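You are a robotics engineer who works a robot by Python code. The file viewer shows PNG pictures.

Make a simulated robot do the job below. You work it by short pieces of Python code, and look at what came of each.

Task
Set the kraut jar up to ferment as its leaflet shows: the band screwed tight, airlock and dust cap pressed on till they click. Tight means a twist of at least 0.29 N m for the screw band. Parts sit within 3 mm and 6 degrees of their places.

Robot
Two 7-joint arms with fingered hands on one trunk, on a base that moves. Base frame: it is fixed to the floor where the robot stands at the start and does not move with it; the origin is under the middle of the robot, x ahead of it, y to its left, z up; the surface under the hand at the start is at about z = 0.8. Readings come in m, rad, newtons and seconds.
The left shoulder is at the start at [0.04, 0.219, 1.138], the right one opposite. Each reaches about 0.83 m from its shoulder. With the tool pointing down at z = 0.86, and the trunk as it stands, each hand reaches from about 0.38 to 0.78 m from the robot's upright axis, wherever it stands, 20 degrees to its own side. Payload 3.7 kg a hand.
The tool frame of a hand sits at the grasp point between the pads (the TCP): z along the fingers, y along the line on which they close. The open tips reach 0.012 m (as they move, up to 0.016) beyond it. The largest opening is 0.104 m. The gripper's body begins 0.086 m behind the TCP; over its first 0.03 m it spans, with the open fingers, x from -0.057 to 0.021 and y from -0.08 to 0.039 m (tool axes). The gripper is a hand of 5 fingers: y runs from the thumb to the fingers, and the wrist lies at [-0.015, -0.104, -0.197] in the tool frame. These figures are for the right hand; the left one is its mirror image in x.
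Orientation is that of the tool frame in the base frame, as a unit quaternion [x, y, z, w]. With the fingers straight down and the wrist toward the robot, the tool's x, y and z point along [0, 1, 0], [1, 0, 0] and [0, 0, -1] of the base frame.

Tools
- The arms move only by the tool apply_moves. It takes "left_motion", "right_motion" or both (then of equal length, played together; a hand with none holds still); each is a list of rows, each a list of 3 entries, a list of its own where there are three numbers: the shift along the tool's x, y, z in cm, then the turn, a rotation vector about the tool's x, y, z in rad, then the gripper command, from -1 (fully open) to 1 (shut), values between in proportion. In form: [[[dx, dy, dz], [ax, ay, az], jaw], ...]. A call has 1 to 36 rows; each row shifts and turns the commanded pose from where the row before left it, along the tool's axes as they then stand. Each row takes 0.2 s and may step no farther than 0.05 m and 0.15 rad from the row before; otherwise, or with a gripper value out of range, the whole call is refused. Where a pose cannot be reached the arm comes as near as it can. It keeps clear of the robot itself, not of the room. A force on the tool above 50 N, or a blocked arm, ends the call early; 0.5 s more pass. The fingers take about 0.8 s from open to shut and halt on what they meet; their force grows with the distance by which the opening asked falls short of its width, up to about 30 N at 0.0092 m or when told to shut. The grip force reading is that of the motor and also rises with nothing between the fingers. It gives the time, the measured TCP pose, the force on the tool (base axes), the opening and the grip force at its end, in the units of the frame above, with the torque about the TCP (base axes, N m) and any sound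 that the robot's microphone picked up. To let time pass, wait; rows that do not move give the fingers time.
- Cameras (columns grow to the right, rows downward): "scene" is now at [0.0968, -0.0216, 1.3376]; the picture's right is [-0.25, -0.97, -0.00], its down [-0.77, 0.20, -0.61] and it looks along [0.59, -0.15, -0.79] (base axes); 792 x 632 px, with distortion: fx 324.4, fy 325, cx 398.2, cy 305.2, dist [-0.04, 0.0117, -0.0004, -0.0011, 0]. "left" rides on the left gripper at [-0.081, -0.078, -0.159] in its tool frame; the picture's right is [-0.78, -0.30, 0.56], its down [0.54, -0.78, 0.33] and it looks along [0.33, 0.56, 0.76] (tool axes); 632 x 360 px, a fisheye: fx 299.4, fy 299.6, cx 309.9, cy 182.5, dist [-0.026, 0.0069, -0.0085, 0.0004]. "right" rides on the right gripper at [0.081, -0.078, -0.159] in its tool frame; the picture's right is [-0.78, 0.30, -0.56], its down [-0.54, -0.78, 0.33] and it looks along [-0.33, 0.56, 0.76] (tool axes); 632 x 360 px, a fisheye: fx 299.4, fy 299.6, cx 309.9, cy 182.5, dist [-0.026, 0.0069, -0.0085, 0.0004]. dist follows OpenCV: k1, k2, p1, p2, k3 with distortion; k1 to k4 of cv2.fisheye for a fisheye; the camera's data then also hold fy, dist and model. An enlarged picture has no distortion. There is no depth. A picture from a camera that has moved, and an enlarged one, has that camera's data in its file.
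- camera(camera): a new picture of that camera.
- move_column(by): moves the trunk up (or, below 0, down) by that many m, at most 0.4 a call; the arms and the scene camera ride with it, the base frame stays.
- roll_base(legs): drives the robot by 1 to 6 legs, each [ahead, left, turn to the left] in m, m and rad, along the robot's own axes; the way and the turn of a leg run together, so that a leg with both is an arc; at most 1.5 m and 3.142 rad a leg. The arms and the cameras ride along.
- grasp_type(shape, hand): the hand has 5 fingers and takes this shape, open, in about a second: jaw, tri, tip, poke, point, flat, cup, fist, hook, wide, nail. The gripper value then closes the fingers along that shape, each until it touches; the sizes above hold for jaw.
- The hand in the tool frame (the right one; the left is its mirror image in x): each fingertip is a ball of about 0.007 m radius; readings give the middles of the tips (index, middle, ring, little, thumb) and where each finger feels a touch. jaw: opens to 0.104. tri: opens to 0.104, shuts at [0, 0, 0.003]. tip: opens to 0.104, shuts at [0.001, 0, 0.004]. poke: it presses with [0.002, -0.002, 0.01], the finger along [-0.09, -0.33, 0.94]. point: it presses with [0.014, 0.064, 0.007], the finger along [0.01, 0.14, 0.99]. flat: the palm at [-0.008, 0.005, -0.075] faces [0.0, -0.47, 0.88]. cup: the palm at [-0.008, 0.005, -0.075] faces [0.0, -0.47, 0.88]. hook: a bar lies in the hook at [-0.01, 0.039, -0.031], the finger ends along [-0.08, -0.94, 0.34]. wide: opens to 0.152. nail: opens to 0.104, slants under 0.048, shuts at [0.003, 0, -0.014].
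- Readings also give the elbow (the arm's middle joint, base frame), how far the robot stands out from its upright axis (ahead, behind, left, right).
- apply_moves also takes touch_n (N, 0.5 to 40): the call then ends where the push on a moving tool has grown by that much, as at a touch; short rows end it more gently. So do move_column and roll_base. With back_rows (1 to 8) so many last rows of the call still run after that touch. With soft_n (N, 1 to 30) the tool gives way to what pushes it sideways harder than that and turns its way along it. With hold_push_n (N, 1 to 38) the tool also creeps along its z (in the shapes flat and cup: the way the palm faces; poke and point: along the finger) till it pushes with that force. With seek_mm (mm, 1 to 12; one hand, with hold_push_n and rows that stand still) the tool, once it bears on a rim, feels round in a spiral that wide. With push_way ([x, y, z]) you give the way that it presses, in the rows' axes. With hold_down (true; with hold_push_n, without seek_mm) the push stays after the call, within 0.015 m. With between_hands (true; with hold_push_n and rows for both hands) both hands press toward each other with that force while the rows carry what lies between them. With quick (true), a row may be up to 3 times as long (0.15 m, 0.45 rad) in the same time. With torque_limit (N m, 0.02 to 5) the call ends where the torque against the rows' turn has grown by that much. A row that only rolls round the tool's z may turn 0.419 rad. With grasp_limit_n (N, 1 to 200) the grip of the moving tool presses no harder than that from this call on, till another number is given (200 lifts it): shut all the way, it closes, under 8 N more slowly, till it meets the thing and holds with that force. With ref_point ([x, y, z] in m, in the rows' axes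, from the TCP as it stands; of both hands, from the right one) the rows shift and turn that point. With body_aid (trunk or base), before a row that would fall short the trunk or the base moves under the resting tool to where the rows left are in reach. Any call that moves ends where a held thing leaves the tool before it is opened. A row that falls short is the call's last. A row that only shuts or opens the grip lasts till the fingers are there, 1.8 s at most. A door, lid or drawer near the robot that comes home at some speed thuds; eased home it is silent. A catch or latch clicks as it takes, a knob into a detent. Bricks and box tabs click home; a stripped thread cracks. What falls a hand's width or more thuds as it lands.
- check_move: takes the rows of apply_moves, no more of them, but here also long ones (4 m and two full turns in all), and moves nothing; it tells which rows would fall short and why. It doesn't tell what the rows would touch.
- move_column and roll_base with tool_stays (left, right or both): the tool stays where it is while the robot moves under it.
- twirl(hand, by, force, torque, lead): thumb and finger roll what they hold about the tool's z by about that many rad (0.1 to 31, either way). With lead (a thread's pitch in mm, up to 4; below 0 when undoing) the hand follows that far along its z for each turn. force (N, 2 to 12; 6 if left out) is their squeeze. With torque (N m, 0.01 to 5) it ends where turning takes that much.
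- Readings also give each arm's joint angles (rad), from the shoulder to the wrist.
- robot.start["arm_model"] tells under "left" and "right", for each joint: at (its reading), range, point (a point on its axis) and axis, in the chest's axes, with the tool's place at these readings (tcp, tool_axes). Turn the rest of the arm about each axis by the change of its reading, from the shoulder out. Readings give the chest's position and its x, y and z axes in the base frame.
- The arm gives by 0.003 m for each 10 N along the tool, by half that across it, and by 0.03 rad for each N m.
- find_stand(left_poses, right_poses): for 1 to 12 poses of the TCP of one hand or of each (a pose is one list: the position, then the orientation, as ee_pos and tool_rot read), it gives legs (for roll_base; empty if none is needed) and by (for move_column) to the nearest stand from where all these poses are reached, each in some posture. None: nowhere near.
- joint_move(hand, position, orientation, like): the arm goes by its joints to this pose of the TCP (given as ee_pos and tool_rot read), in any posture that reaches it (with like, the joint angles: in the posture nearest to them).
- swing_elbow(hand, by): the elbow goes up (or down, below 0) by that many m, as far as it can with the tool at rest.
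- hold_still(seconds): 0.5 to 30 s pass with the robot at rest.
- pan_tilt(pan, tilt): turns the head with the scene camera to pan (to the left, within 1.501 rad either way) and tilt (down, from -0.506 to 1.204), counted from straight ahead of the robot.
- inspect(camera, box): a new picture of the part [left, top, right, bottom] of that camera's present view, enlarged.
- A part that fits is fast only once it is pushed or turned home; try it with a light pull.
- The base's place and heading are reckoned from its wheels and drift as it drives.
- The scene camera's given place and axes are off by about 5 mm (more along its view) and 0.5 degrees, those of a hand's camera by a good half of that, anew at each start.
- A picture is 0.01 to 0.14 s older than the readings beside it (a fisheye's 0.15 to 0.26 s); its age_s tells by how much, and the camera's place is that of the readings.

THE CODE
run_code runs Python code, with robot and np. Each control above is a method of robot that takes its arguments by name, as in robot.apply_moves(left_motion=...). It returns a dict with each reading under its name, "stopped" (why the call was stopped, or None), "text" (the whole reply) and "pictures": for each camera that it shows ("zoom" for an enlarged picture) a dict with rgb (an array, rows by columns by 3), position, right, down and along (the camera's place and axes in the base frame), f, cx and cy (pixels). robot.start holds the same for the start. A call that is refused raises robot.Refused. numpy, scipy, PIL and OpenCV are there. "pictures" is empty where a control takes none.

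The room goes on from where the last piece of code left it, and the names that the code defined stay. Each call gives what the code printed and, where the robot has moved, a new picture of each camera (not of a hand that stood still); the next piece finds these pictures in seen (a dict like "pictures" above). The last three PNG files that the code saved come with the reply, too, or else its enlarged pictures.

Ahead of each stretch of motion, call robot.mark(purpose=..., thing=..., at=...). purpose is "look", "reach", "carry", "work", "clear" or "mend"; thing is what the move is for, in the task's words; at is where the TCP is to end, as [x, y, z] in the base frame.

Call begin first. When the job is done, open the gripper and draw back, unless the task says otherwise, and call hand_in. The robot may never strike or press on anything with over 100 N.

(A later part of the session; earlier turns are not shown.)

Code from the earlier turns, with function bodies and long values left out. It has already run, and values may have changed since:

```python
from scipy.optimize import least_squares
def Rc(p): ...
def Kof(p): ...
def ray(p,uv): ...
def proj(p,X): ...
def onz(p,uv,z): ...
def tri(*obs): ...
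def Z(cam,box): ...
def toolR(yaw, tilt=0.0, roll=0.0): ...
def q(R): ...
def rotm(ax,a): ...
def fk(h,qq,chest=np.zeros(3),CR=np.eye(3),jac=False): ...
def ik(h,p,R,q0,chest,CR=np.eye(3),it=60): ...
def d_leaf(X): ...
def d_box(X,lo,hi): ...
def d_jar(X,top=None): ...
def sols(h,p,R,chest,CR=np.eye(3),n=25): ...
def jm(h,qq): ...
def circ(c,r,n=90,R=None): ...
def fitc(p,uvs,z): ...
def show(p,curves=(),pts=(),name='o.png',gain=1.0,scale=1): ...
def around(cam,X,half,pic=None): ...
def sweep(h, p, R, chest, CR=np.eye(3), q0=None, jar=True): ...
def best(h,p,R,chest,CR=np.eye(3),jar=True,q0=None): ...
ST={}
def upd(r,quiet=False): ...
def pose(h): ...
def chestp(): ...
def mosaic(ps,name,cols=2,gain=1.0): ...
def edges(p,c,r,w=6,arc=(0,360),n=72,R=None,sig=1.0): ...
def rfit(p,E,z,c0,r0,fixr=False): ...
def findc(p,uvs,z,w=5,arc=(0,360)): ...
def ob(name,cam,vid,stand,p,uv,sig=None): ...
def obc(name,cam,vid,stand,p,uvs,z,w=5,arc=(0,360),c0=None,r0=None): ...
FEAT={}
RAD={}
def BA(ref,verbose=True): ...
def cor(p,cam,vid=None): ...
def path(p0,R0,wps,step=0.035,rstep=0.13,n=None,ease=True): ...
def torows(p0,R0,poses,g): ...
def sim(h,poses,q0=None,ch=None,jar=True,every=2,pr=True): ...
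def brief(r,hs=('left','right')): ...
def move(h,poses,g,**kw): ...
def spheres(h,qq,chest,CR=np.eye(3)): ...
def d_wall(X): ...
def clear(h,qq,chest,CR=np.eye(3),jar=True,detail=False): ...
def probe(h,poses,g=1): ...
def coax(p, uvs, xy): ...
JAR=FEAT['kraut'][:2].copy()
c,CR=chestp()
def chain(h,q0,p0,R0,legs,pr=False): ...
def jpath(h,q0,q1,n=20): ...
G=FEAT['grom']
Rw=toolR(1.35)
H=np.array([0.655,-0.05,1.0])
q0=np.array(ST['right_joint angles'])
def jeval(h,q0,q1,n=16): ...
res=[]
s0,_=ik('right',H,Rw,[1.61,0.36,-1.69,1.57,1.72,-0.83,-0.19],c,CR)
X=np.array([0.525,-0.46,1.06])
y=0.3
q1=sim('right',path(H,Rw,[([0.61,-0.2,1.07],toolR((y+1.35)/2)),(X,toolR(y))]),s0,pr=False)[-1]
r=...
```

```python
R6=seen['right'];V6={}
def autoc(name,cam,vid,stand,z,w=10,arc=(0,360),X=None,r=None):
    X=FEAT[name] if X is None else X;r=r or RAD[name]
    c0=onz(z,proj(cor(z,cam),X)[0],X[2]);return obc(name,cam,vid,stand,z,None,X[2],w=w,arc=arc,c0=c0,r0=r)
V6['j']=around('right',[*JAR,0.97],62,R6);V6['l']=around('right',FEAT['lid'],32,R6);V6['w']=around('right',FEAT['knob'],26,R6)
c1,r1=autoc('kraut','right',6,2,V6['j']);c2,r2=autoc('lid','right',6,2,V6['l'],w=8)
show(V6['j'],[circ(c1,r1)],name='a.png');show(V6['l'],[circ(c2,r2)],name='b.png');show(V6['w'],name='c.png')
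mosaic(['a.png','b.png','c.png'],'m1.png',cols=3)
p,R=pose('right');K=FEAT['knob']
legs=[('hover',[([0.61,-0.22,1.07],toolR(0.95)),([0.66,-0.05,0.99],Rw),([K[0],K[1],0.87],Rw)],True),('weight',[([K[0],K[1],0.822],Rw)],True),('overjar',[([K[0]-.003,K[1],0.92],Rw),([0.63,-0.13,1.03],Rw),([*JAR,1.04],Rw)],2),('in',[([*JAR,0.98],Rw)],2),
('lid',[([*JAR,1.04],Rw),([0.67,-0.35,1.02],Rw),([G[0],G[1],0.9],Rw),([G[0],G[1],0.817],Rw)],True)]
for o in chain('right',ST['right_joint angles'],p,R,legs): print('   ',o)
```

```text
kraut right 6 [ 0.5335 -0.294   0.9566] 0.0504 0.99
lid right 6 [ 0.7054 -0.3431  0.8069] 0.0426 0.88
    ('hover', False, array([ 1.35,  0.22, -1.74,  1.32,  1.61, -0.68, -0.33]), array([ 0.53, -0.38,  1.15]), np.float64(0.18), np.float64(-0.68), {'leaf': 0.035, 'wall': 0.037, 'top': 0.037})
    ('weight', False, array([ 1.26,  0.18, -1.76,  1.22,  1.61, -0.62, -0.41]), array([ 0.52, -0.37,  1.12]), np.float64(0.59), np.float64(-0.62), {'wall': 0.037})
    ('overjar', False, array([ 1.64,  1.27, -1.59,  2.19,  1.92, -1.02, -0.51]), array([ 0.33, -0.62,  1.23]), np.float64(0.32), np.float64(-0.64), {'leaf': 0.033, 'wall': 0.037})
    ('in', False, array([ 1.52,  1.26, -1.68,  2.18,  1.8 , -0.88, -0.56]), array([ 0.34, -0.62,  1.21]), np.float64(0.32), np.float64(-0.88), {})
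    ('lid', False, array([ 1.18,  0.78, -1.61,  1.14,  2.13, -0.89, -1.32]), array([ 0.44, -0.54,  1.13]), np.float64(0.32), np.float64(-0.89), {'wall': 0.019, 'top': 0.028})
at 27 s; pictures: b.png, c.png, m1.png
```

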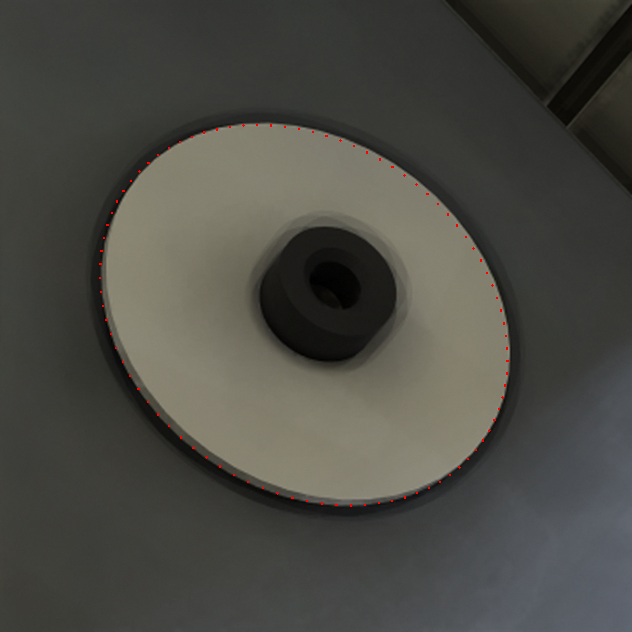

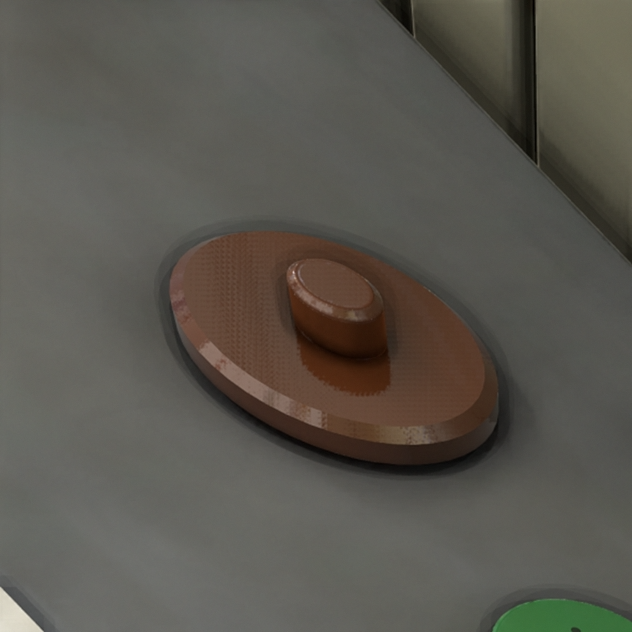

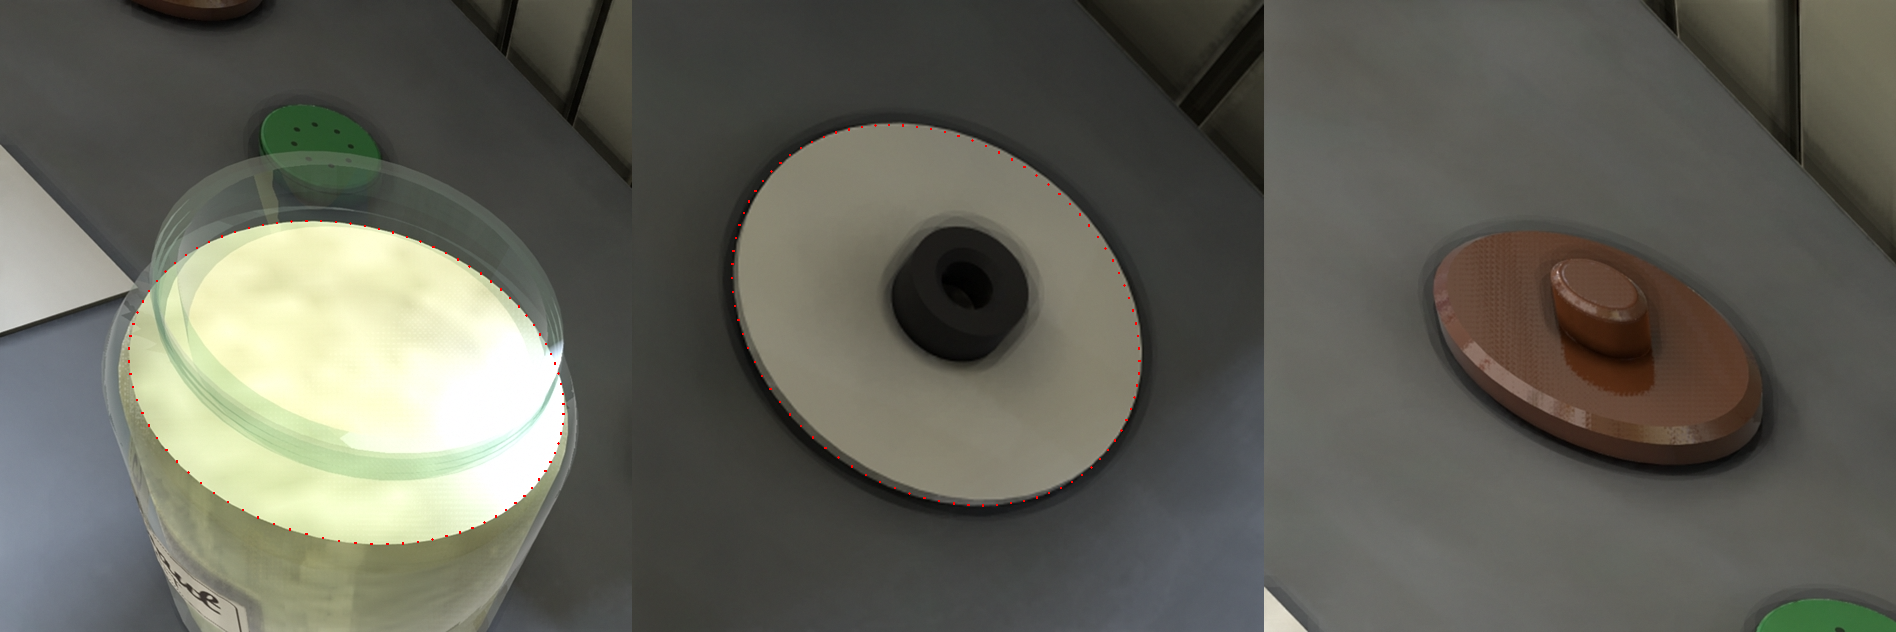

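```python
obc('lid','right',6,2,V6['l'],[(105,270),(150,160),(260,123),(420,185),(510,350),(450,470),(340,500),(190,435)],0.8069,w=2.5,arc=(-120,60))
ob('knob','right',6,2,V6['w'],(335.5,284));ob('grom','right',6,2,V6['l'],(335.5,283.5))
BA(2,['knob','kraut','lid','grom'])
c,CR=chestp();K=FEAT['knob'];G=FEAT['grom'];JAR=FEAT['kraut'][:2].copy()
def gcmd(w,full=0.104): return float(np.clip(1-2*w/full,-1,1))
p,R=pose('right')
P=path(p,R,[([0.615,-0.23,1.065],toolR(0.95)),([0.66,-0.055,0.98],Rw),([K[0],K[1],0.865],Rw)],step=0.04)
print(robot.check_move(right_motion=torows(p,R,P,-1))['text'])
g=np.interp(np.arange(len(P)),[0,len(P)*0.6],[-1,gcmd(0.044)])
r=move('right',P,g);print(r['right_fingertips'])
```

```text
lid right 6 [ 0.7067 -0.3429  0.8069] 0.0422 1.0
grom [ 0.7049 -0.3462  0.8187] +- [0.0015 0.0014 0.0017] 0
knob [ 0.6683 -0.0229  0.8249] +- [0.0014 0.0013 0.0016] 0
kraut [ 0.5333 -0.2977  0.9569] +- [0.0012 0.0012 0.0013] 0.05
lid [ 0.705  -0.3465  0.8076] +- [0.0015 0.0014 0.0017] 0.042
cal {'scene': array([-0.0042, -0.0004, -0.0121, -0.0007, -0.001 , -0.0087]), 'left': array([ 0.0029,  0.0008, -0.0013,  0.0031, -0.0024, -0.0063]), 'right': array([ 0.0017,  0.0013,  0.0022, -0.0012, -0.0006, -0.0001])} stands {0: array([-0.0003,  0.0004, -0.0013]), 1: array([ 0.0018, -0.0003, -0.    ])} cost 30.1
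bad []
every row is in reach
right fingertips at the last pose, as now bent (base frame): [[0.673, 0.035, 0.861], [0.69, 0.032, 0.86], [0.691, -0.036, 0.92], [0.702, -0.039, 0.926], [0.656, -0.082, 0.862]]
stopped: None t 32.0
right p [ 0.6697 -0.0231  0.8643] yaw 1.352 z [ 0.006 -0.003 -1.   ] F [-0.2, -0.1, 0.0] M [0.01, 0.0, 0.0] w 0.0428 g 0.0 q [1.356, 0.218, -1.765, 1.328, 1.604, -0.661, -0.311] elb [0.5267, -0.3761, 1.1447]
   left_touch : [[-0.0049, 0.0469, 0.0008], [0.0107, 0.0486, 0.0047], [0.0261, 0.0438, -0.0001], None, [0.0005, -0.045, 0.0005]]
   right joints allow a turn about the tool's z of : [0.0, -1.047]
[[0.0082, 0.0288, 0.004], [-0.009, 0.029, 0.004], [-0.0248, -0.0069, -0.0548], [-0.0362, -0.0077, -0.0623], [-0.0003, -0.0306, 0.0028]]
at 32 s; pictures: scene, right
```

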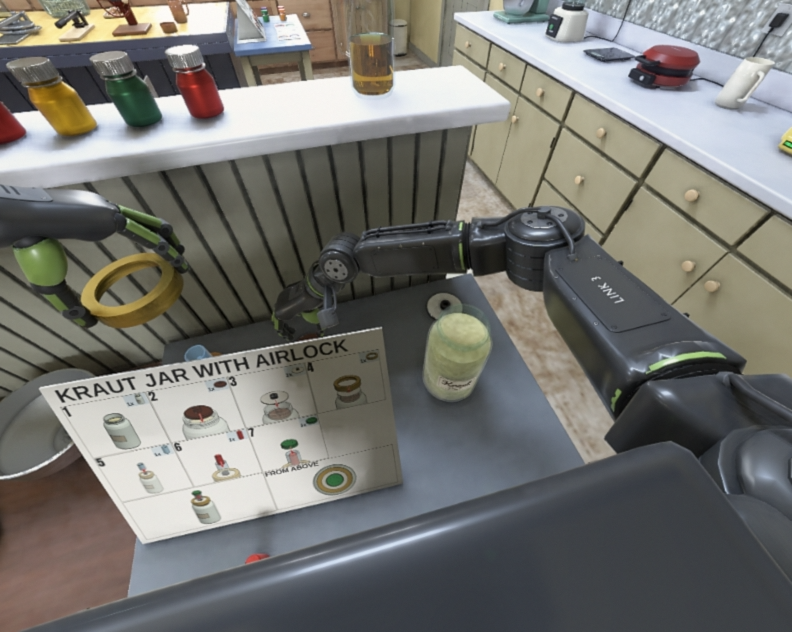

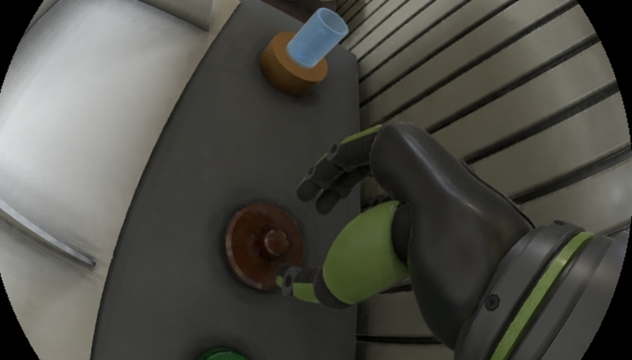

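```python
R7=seen['right'];V7={}
V7['w']=Z('right',[215,165,355,305]);V7['a']=Z('right',[255,5,355,105])
p,R=pose('right');tips=p+np.array(ST['right_fingertips'])@R.T
zc=cor(V7['w'],'right')
show(zc,[circ(K,0.0078),circ(K-[0,0,0.0186],0.035)]+[circ(t,0.007,R=Rc(zc),n=30) for t in tips[[0,1,4]]],name='a.png',gain=2.0)
za=cor(V7['a'],'right');A=FEAT['air']
show(za,[circ(A,0.019),circ([A[0],A[1],0.826],0.019),circ([A[0],A[1],0.826],0.036),circ([A[0],A[1],0.798],0.036)],name='b.png',gain=1.6)
```

```text
at 32 s; pictures: a.png, b.png
```

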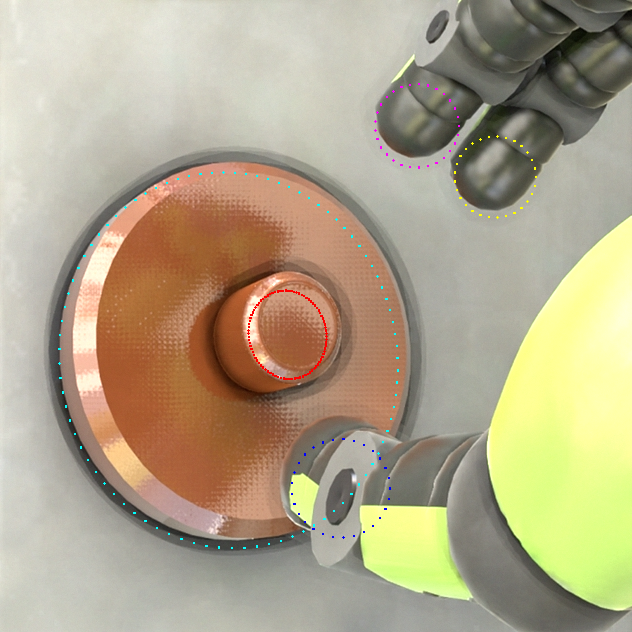

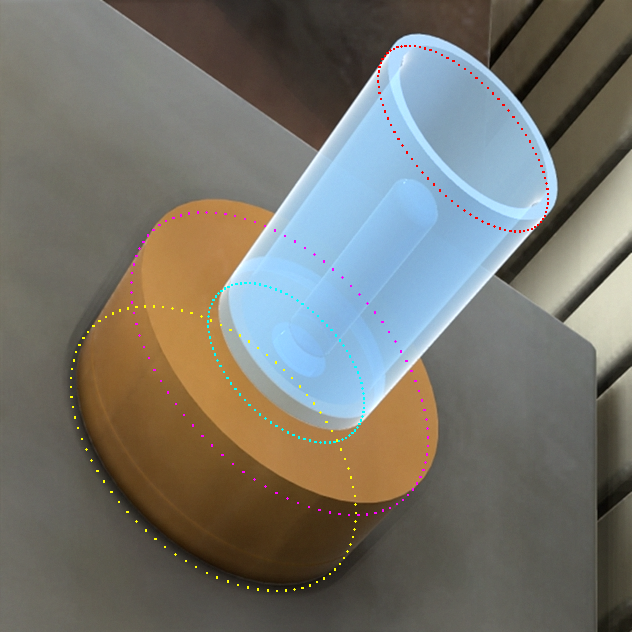

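```python
ob('knob','right',7,2,V7['w'],(294,324))
obc('air','right',7,2,V7['a'],[(389,62),(418,34),(490,70),(557,185),(527,220),(440,170)],0.8845,w=2.5)
BA(2,['knob','air','kraut'])
K=FEAT['knob'];p,R=pose('right')
kk=onz(cor(V7['w'],'right'),(294,324),K[2]);print('knob seen',kk)
T=np.array([*(0.5*(kk[:2]+K[:2])),0.8222])
r=move('right',path(p,R,[(T+[0,0,0.02],Rw),(T,Rw)],step=0.014,ease=False),gcmd(0.042),touch_n=3)
if r['right_ee_pos'][2]<0.8255:
    r=upd(robot.apply_moves(right_motion=[[[0,0,0],[0,0,0],1]],grasp_limit_n=12),True);brief(r,['right']);print(r['right_fingertips'])
```

```text
air right 7 [0.6538 0.1902 0.8845] 0.0196 1.0
air [0.6533 0.1811 0.8864] +- [0.0011 0.0011 0.0015] 0.019
knob [ 0.6677 -0.0221  0.8256] +- [0.001  0.001  0.0015] 0
kraut [ 0.5328 -0.2969  0.9571] +- [0.001  0.0009 0.0012] 0.05
cal {'scene': array([-0.0044,  0.    , -0.0125, -0.0005, -0.0015, -0.0079]), 'left': array([ 0.003 ,  0.0013, -0.0017,  0.0031, -0.0029, -0.0056]), 'right': array([ 0.0011,  0.0017,  0.0018, -0.0007, -0.0012,  0.0002])} stands {0: array([-0.0002,  0.0006, -0.0014]), 1: array([ 0.0018, -0.    , -0.0001])} cost 31.4
bad []
knob seen [ 0.6679 -0.0215  0.8256]
stopped: stopped in row 4 (right hand): the force on the tool changed by as much as was asked; the commanded pose now lies on the row's line, as far along as the tool got t 34.6
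right p [ 0.667  -0.0218  0.8248] yaw 1.354 z [-0.006  0.001 -1.   ] F [-0.1, -0.1, 1.0] M [-0.05, -0.04, -0.01] w 0.0417 g 0.0 q [1.269, 0.187, -1.761, 1.244, 1.599, -0.63, -0.38] elb [0.5212, -0.368, 1.1206]
   left_touch : [[-0.0044, 0.0472, 0.0001], [0.0114, 0.0484, 0.0033], [0.0251, 0.0437, -0.0004], None, [-0.0002, -0.0451, -0.0003]]
   right_touch : [[0.0081, 0.0302, 0.0121], [-0.0124, 0.0263, 0.0121], None, None, None]
   right joints allow a turn about the tool's z of : [0.0, -0.873]
   stopped in row 4 (right hand) : the force on the tool changed by as much as was asked; the commanded pose now lies on the row's line, as far along as the tool got
stopped: None t 35.3
right p [ 0.667  -0.0215  0.8251] yaw 1.354 z [-0.006 -0.001 -1.   ] F [-0.1, 0.0, 1.8] M [-0.01, -0.01, -0.03] w 0.0308 g 0.0 q [1.269, 0.187, -1.761, 1.244, 1.599, -0.632, -0.38] elb [0.5183, -0.3697, 1.1209]
   left_mean force : [-0.01, 0.34, -0.52]
   left_touch : [[-0.0047, 0.0472, -0.0002], [0.0115, 0.0483, 0.0041], [0.0246, 0.0439, 0.0007], None, [-0.0007, -0.045, 0.0]]
   right_mean force : [0.67, 0.21, 1.59]
   right_touch : [None, [-0.0139, 0.0177, 0.0118], None, None, [0.0042, -0.0303, 0.012]]
   right joints allow a turn about the tool's z of : [0.0, -0.873]
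[[0.0088, 0.019, 0.0041], [-0.0088, 0.02, 0.0043], [-0.0248, -0.0069, -0.0548], [-0.0362, -0.0077, -0.0623], [-0.0001, -0.0269, 0.0029]]
at 35 s; pictures: scene, right
```

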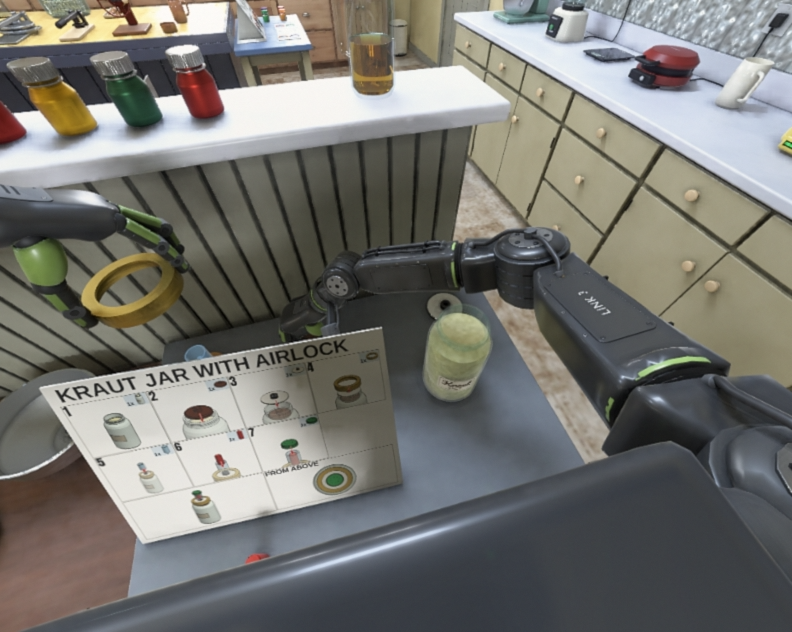

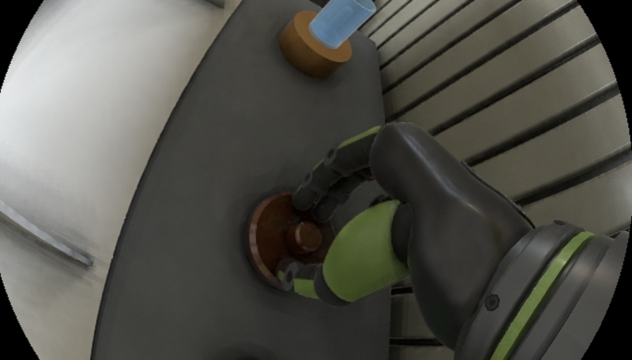

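```python
r=upd(robot.apply_moves(right_motion=[[[0,0,-0.13],[0,0,0],1],[[0,0,0],[0,0,0],1],[[0,0,0],[0,0,0],1],[[0,0,0],[0,0,0],1]],grasp_limit_n=12),True);brief(r,['right']);print(r['right_fingertips'])
```

```text
stopped: None t 36.6
right p [ 0.6675 -0.0227  0.8249] yaw 1.354 z [-0.006 -0.001 -1.   ] F [0.3, 0.4, 0.3] M [0.01, -0.01, -0.01] w 0.0165 g 9.0 q [1.269, 0.19, -1.759, 1.244, 1.599, -0.634, -0.382] elb [0.5191, -0.3683, 1.1231]
   left_mean force : [0.1, 0.31, 0.17]
   left_touch : [[-0.0049, 0.0472, 0.001], [0.0108, 0.0478, 0.0039], [0.0266, 0.0434, 0.0008], None, [0.0007, -0.0452, 0.0001]]
   right_mean force : [-0.41, 0.02, 0.21]
   right_touch : [[0.0039, 0.003, 0.0028], [-0.0081, 0.0056, 0.0034], None, None, [0.0002, -0.013, 0.0017]]
   right joints allow a turn about the tool's z of : [0.0, -0.873]
[[0.0074, 0.0054, 0.0028], [-0.0087, 0.011, 0.0034], [-0.0253, -0.0066, -0.0594], [-0.0362, -0.0085, -0.0653], [0.0006, -0.0176, 0.0012]]
at 37 s; pictures: scene, right
```

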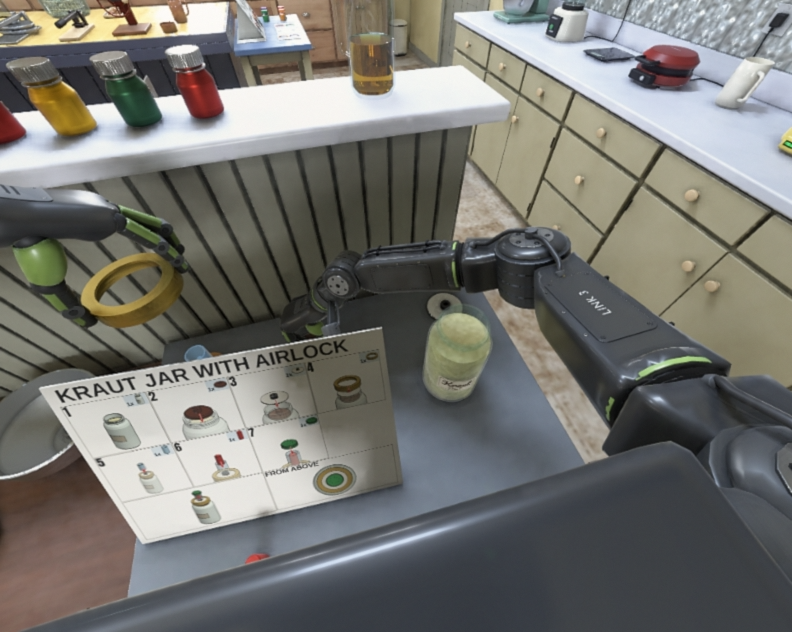

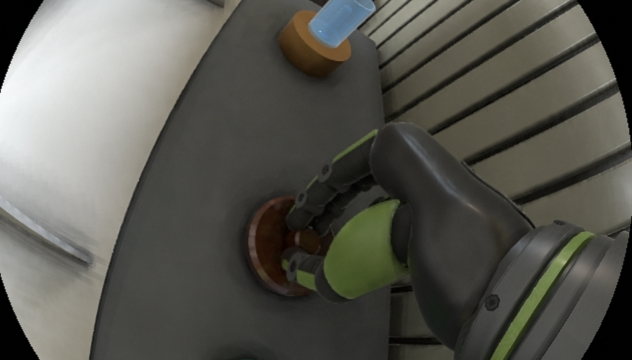

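```python
R8=seen['right'];zw8=Z('right',[225,175,355,305]);p8,R8_=pose('right')
robot.mark(purpose='carry',thing='weight',at=[*JAR,0.983])
p,R=pose('right');woff=np.array([-0.0037,-0.0035,0])
P=path(p,R,[(p+[0,0,0.025],Rw)],step=0.008,ease=False)
r=move('right',P,1)
zw9=Z('right',[225,175,355,305]);mosaic([zw8,zw9],'m1.png',gain=1.5)
if not r['stopped'] and r['right_gripper_width']>0.012 and r['right_grip_force']>5:
    p,R=pose('right');T=np.array([*JAR,1.04])-Rw@woff
    P=path(p,R,[([K[0]-.003,K[1]-0.005,0.93],Rw),([0.64,-0.13,1.03],Rw),([0.58,-0.24,1.048],Rw),(T,Rw)],step=0.032)
    sim('right',P,jar=2,every=3)
```

```text
stopped: None t 37.9
right p [ 0.6666 -0.0216  0.8497] yaw 1.342 z [ 0.002  0.004 -1.   ] F [0.0, -0.5, -1.6] M [-0.01, 0.0, 0.03] w 0.0091 g 11.6 q [1.316, 0.213, -1.752, 1.314, 1.567, -0.648, -0.305] elb [0.5251, -0.3755, 1.1353]
   left_touch : [[-0.0049, 0.048, 0.0013], [0.0111, 0.0474, 0.0036], [0.0249, 0.0434, 0.001], None, [-0.0012, -0.0449, -0.0001]]
   right_touch : [[0.0047, 0.0006, 0.0023], [-0.0073, 0.0045, 0.004], None, None, [0.0001, -0.0131, 0.0023]]
   right joints allow a turn about the tool's z of : [0.0, -1.047]
at 38 s; pictures: scene, right, m1.png
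```

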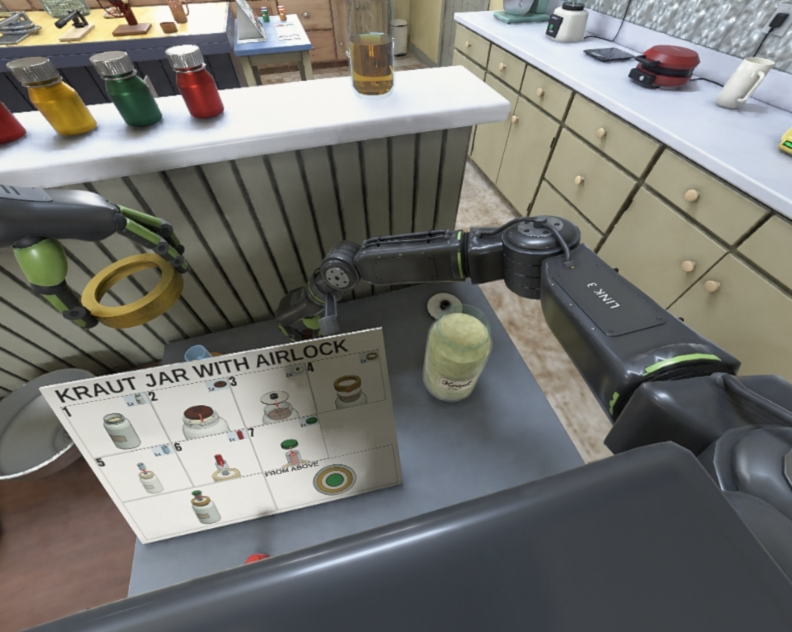

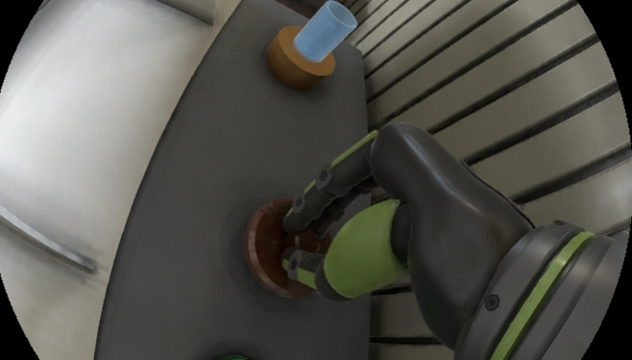

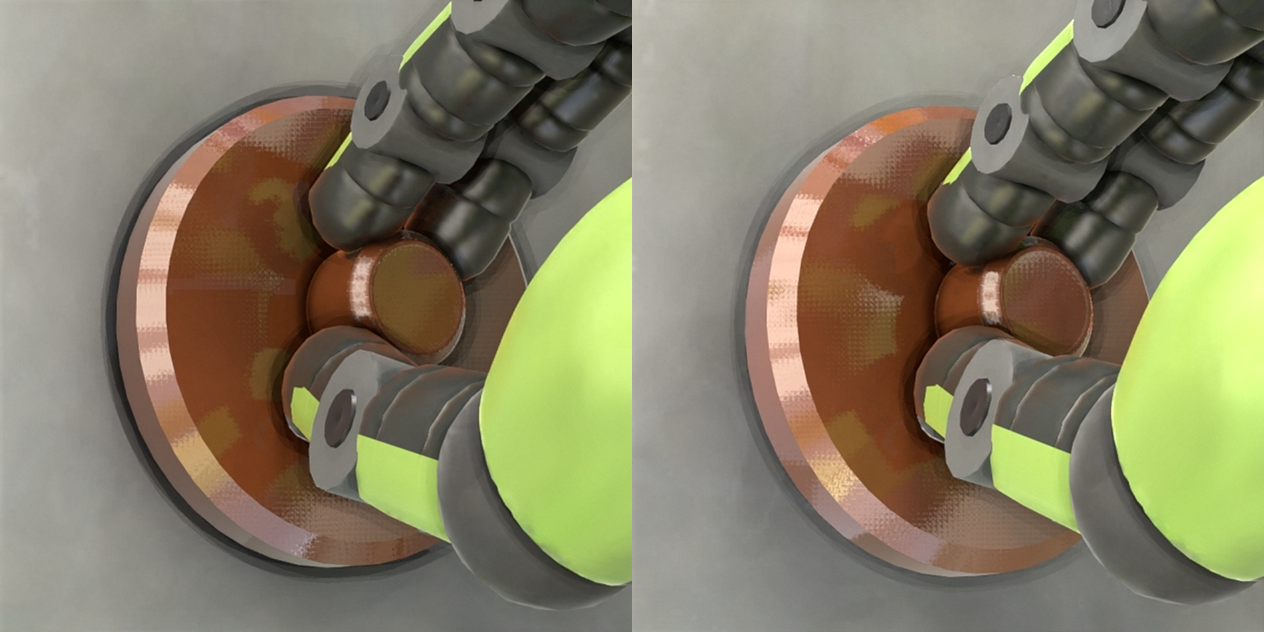

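```python
print(ST['right_fingertips'])
r=upd(robot.hold_still(seconds=0.8),True);brief(r,['right']);print(r['right_fingertips'])
zw10=Z('right',[225,175,355,305]);mosaic([zw9,zw10],'m1.png',gain=1.5)
```

```text
[[0.009, 0.0041, 0.0033], [-0.0086, 0.0098, 0.0039], [-0.0254, -0.0046, -0.0641], [-0.0368, -0.0058, -0.072], [-0.0004, -0.0176, 0.0025]]
stopped: None t 38.7
right p [ 0.6665 -0.0217  0.8494] yaw 1.342 z [ 0.002  0.004 -1.   ] F [0.2, 0.0, -0.8] M [0.02, 0.0, 0.0] w 0.0091 g 12.3 q [1.314, 0.213, -1.752, 1.312, 1.569, -0.649, -0.305] elb [0.5251, -0.3755, 1.1353]
   left_mean force : [0.04, -0.12, -0.47]
   left_touch : [[-0.0048, 0.047, 0.0012], [0.0111, 0.0478, 0.003], [0.0254, 0.0439, -0.0004], None, [-0.0017, -0.0446, 0.0006]]
   right_mean force : [-0.26, -0.11, -0.91]
   right_touch : [[0.0053, -0.0007, 0.0027], [-0.0076, 0.0047, 0.0043], None, None, [-0.0001, -0.0132, 0.0027]]
[[0.009, 0.0041, 0.0033], [-0.0086, 0.0098, 0.0039], [-0.0254, -0.0046, -0.0641], [-0.0368, -0.0058, -0.072], [-0.0004, -0.0176, 0.0025]]
at 39 s; pictures: scene, m1.png
```

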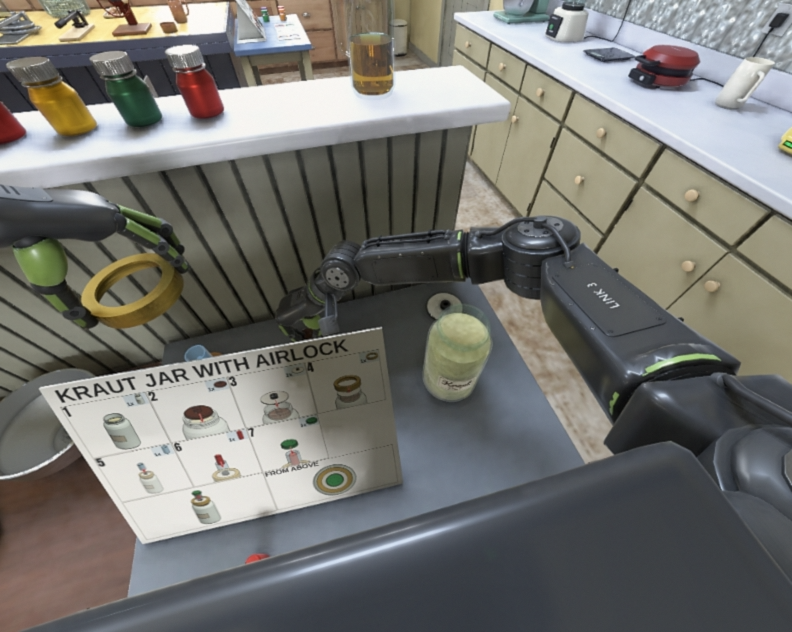

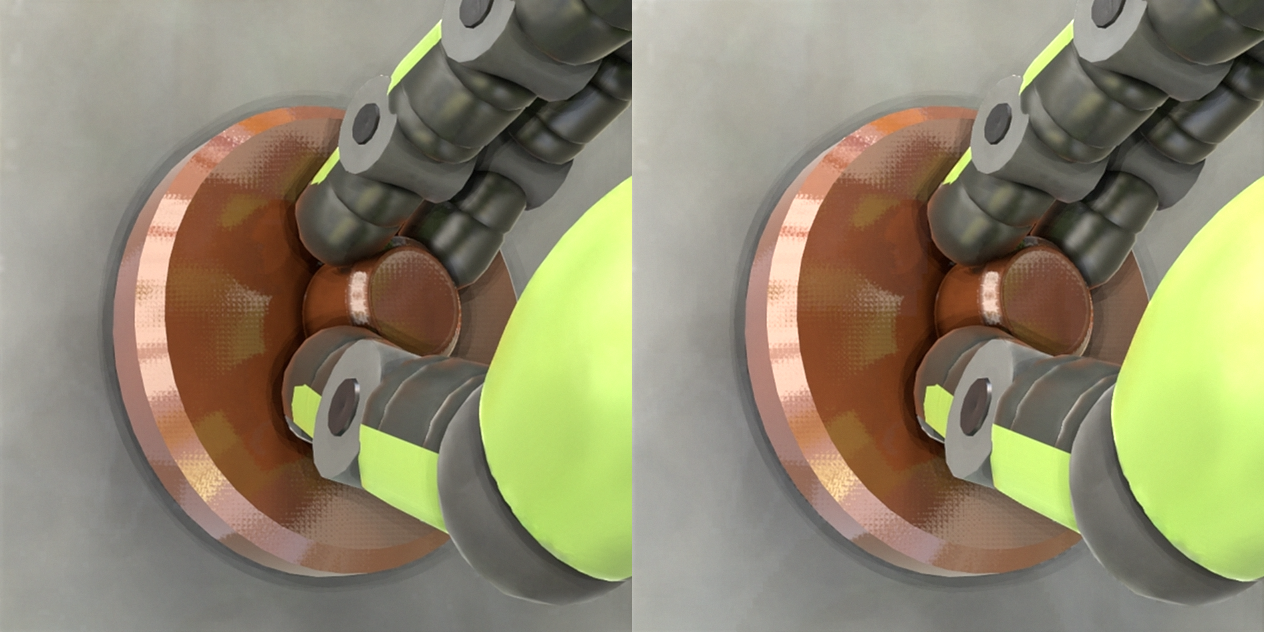

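```python
robot.mark(purpose='carry',thing='weight',at=[0.528,-0.293,0.984])
woff=np.array([-0.0038,-0.0042,0])
p,R=pose('right');T=np.array([*JAR,1.03])-Rw@woff
P=path(p,R,[([K[0]-.003,K[1]-0.008,0.93],Rw),([0.645,-0.13,1.03],Rw),([0.585,-0.235,1.048],Rw),(T,Rw)],step=0.03)
sim('right',P,jar=2,every=4)
r=move('right',P,1);print(r['right_fingertips'])
```

```text
0 True [ 0.666 -0.022  0.86 ] [ 1.33  0.22 -1.75  1.33  1.57 -0.66 -0.29] elb [ 0.53 -0.38  1.14] {}
4 True [ 0.663 -0.043  0.96 ] [ 1.51  0.33 -1.68  1.52  1.65 -0.8  -0.22] elb [ 0.53 -0.41  1.2 ] {}
8 True [ 0.644 -0.133  1.031] [ 1.62  0.62 -1.6   1.75  1.78 -0.93 -0.28] elb [ 0.49 -0.49  1.23] {}
12 True [ 0.588 -0.23   1.048] [ 1.64  0.98 -1.57  2.02  1.86 -0.99 -0.37] elb [ 0.41 -0.58  1.23] {}
16 True [ 0.531 -0.293  1.03 ] [ 1.61  1.28 -1.58  2.22  1.88 -1.   -0.49] elb [ 0.33 -0.62  1.22] {}
stopped: None t 43.2
right p [ 0.5326 -0.2943  1.0304] yaw 1.352 z [ 0.002 -0.004 -1.   ] F [-0.1, 1.0, -0.1] M [0.02, 0.03, 0.0] w 0.0085 g 12.0 q [1.585, 1.262, -1.543, 2.211, 1.874, -1.014, -0.478] elb [0.3345, -0.624, 1.2206]
   left_touch : [[-0.0045, 0.0464, 0.0001], [0.0116, 0.0485, 0.004], [0.0252, 0.0441, 0.0002], None, [-0.0001, -0.0451, 0.0012]]
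   right_touch : [[0.0038, -0.0005, 0.003], [-0.0086, 0.0038, 0.0038], None, None, [-0.0019, -0.0138, 0.0038]]
   right joints allow a turn about the tool's z of : [0.873, -3.142]
[[0.0081, 0.003, 0.0033], [-0.0094, 0.0088, 0.0041], [-0.0254, -0.0046, -0.0641], [-0.0368, -0.0058, -0.072], [-0.0012, -0.0189, 0.0025]]
at 43 s; pictures: scene, right
```

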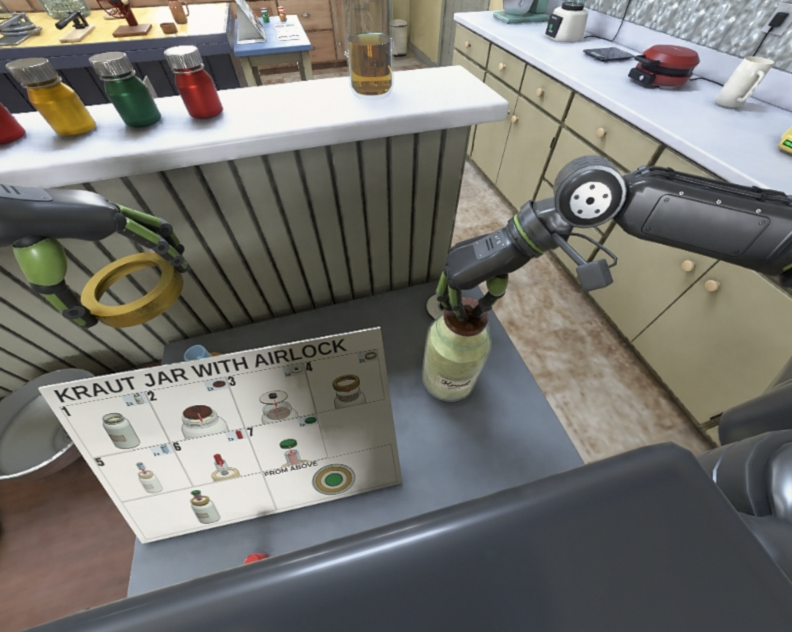

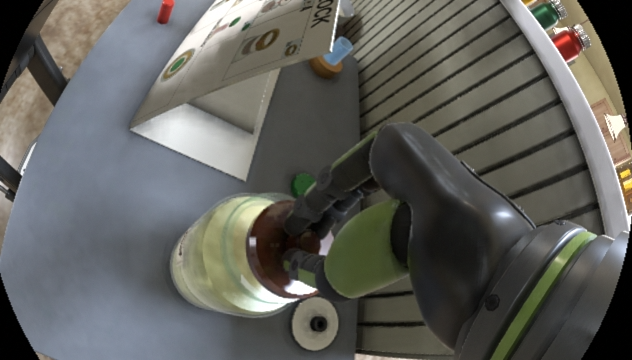

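```python
S9,R9=seen['scene'],seen['right'];V9={}
V9['s']=around('scene',[*JAR,0.985],50,S9);V9['r']=Z('right',[190,170,350,330]);V9['l']=around('left',[*JAR,1.0],28)
p,R=pose('right');W=p+R@np.array([-0.0045,-0.005,0]);print(W)
def ov(z,cam,cs,name,gain=1.2,vid=None): show(cor(z,cam,vid),cs,name=name,gain=gain)
cs=[circ([*JAR,0.9935],0.038),circ([*JAR,0.957],0.05),circ(W-[0,0,0.0135],0.0322),circ(W-[0,0,0.025],0.035)]
ov(V9['s'],'scene',cs,'a.png');ov(V9['r'],'right',cs,'b.png');ov(V9['l'],'left',cs,'c.png')
```

```text
[ 0.5359 -0.3002  1.0304]
at 43 s; pictures: a.png, b.png, c.png
```

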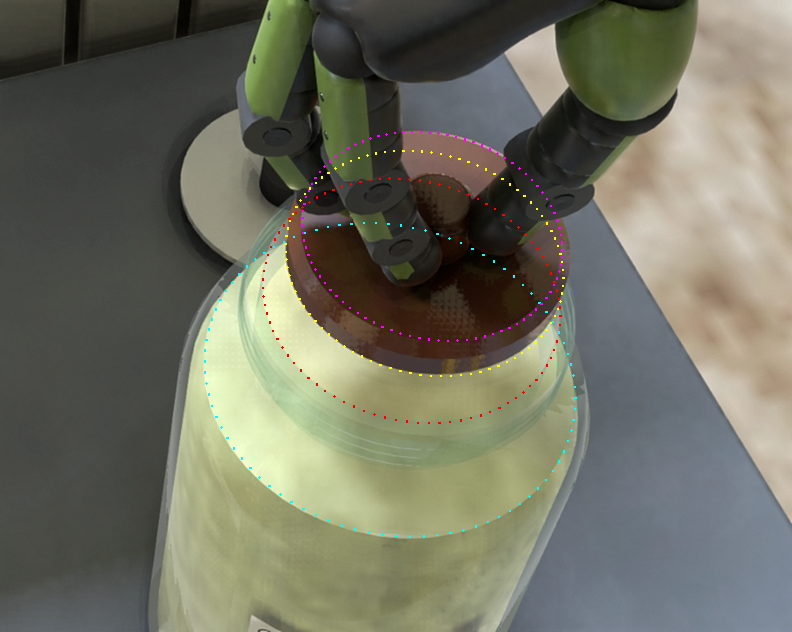

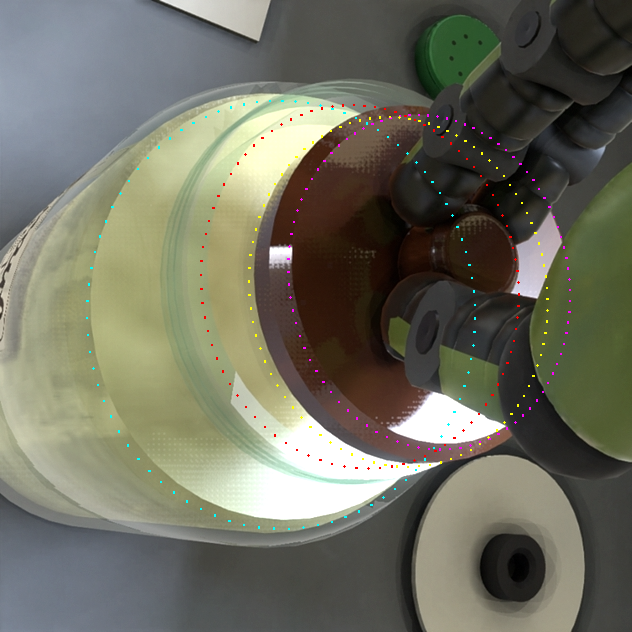

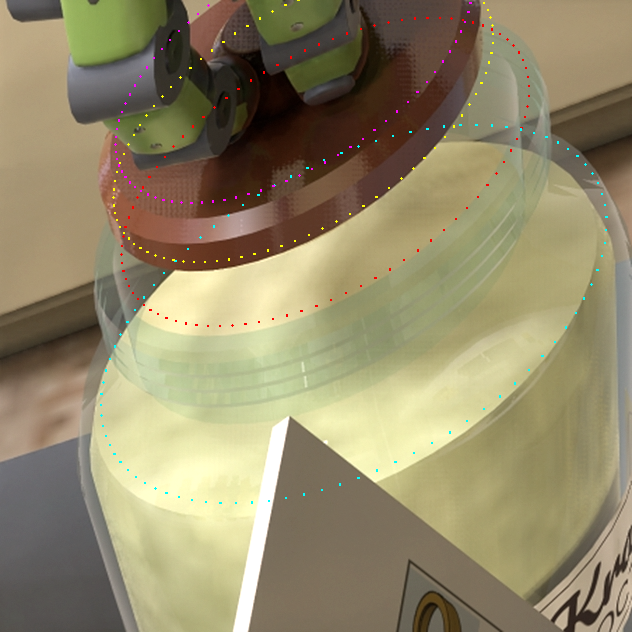

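```python
def fitfix(p,uvs,z,r):
    P=np.array([onz(p,uv,z)[:2] for uv in uvs]);s=least_squares(lambda x:np.linalg.norm(P-x,axis=1)-r,fitc(p,uvs,z)[0][:2]);return s.x,round(float(np.abs(s.fun).max()),4)
def efix(p,X,r,w=8,arc=(0,360)):
    c_=np.array(X,float)
    for ww in (w,3): c_,_,fr=rfit(p,edges(p,c_,r,ww,arc),X[2],c_,r,True)
    return c_[:2],round(fr,2)
s,rr_,l=cor(V9['s'],'scene'),cor(V9['r'],'right'),cor(V9['l'],'left')
zw=1.0054
ws=fitfix(s,[(288,262),(310,320),(370,362),(445,373),(520,357),(560,305)],zw,0.035)
ks=fitfix(s,[(204,350),(235,452),(310,515),(410,538),(510,512),(577,410)],0.9571,0.05)
wr=fitfix(rr_,[(254,270),(275,185),(320,135),(272,360),(330,432),(420,463)],zw,0.035)
kr=fitfix(rr_,[(91,300),(120,190),(185,120),(260,94),(120,420),(200,500),(290,519)],0.9571,0.05)
wl=fitfix(l,[(120,250),(190,270),(280,250),(370,205),(440,145),(480,80)],zw,0.035)
kl=fitfix(l,[(95,440),(130,495),(220,516),(420,460),(540,365),(598,250),(560,165),(480,142)],0.9571,0.05)
for a,b in((ws,ks),(wr,kr),(wl,kl)): print(a,b,a[0]-b[0])
```

```text
(array([ 0.5358, -0.3001]), 0.001) (array([ 0.5328, -0.2975]), 0.0005) [ 0.0031 -0.0026]
(array([ 0.5365, -0.299 ]), 0.0004) (array([ 0.5331, -0.2958]), 0.0004) [ 0.0034 -0.0032]
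(array([ 0.5371, -0.2985]), 0.0007) (array([ 0.5346, -0.2939]), 0.0006) [ 0.0025 -0.0046]
at 43 s; pictures: none, as the robot has not moved
```

```python
p,R=pose('right');d=np.array([-0.0031,0.003,0])
P=[(p+d*0.7+[0,0,-0.002],R),(p+d+[0,0,-0.005],R)]+[(p+d+[0,0,-z_],R) for z_ in (0.010,0.016,0.024,0.032,0.039,0.044,0.047,0.049,0.051,0.053)]
r=move('right',P,1,touch_n=2.5);print(r['right_fingertips'])
zs=around('scene',[*JAR,0.975],50);zl=around('left',[*JAR,0.975],28)
cs=[circ([*JAR,0.957],0.05),circ([*JAR,0.957],0.035)]
ov(zs,'scene',cs,'a.png')
```

```text
stopped: stopped in row 10 (right hand): the force on the tool changed by as much as was asked; the commanded pose now lies on the row's line, as far along as the tool got t 46.0
right p [ 0.529  -0.2918  0.9891] yaw 1.352 z [ 0.002 -0.002 -1.   ] F [-0.1, -0.2, -0.5] M [0.02, 0.01, 0.01] w 0.0086 g 11.7 q [1.482, 1.26, -1.595, 2.222, 1.77, -0.913, -0.496] elb [0.3356, -0.6242, 1.2112]
   left_touch : [[-0.0053, 0.0471, -0.0006], [0.0106, 0.0483, 0.0038], [0.0252, 0.0449, 0.0006], None, [0.0002, -0.0449, 0.0019]]
   right_touch : [[0.0039, 0.0, 0.0033], [-0.0097, 0.0041, 0.0044], None, None, [-0.0021, -0.0141, 0.003]]
   right joints allow a turn about the tool's z of : [0.698, -3.142]
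   stopped in row 10 (right hand) : the force on the tool changed by as much as was asked; the commanded pose now lies on the row's line, as far along as the tool got
[[0.0084, 0.0032, 0.0027], [-0.0094, 0.0088, 0.0041], [-0.0254, -0.0046, -0.0641], [-0.0368, -0.0058, -0.072], [-0.0012, -0.0189, 0.0025]]
at 46 s; pictures: scene, right, a.png
```

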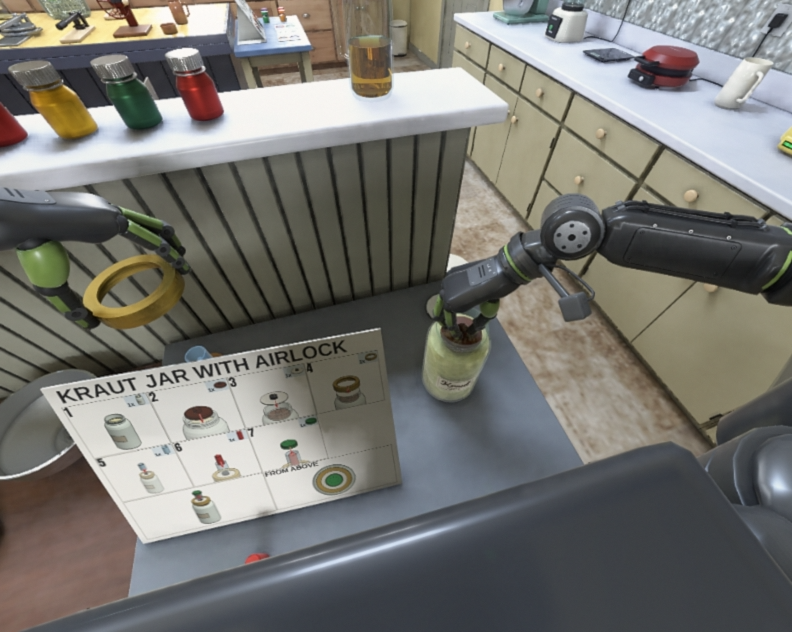

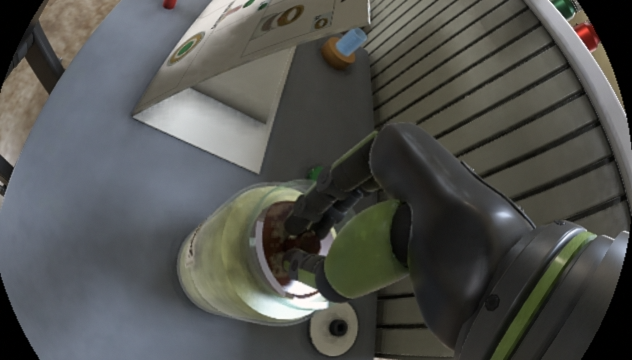

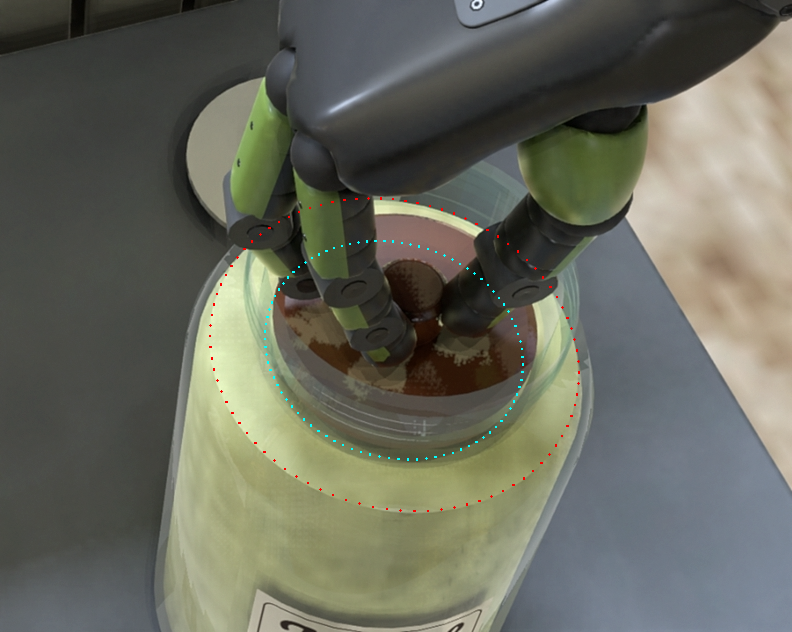

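```python
zr=Z('right',[200,170,360,330])
p,R=pose('right');W=p+R@np.array([-0.0045,-0.005,0]);print(W)
show(zl,name='b.png',gain=1.1,scale=1.5);show(zs,name='a.png',gain=1.2,scale=1.3);show(zr,name='c.png',gain=1.2,scale=1.3)
```

```text
[ 0.5323 -0.2977  0.9891]
at 46 s; pictures: b.png, a.png, c.png
```

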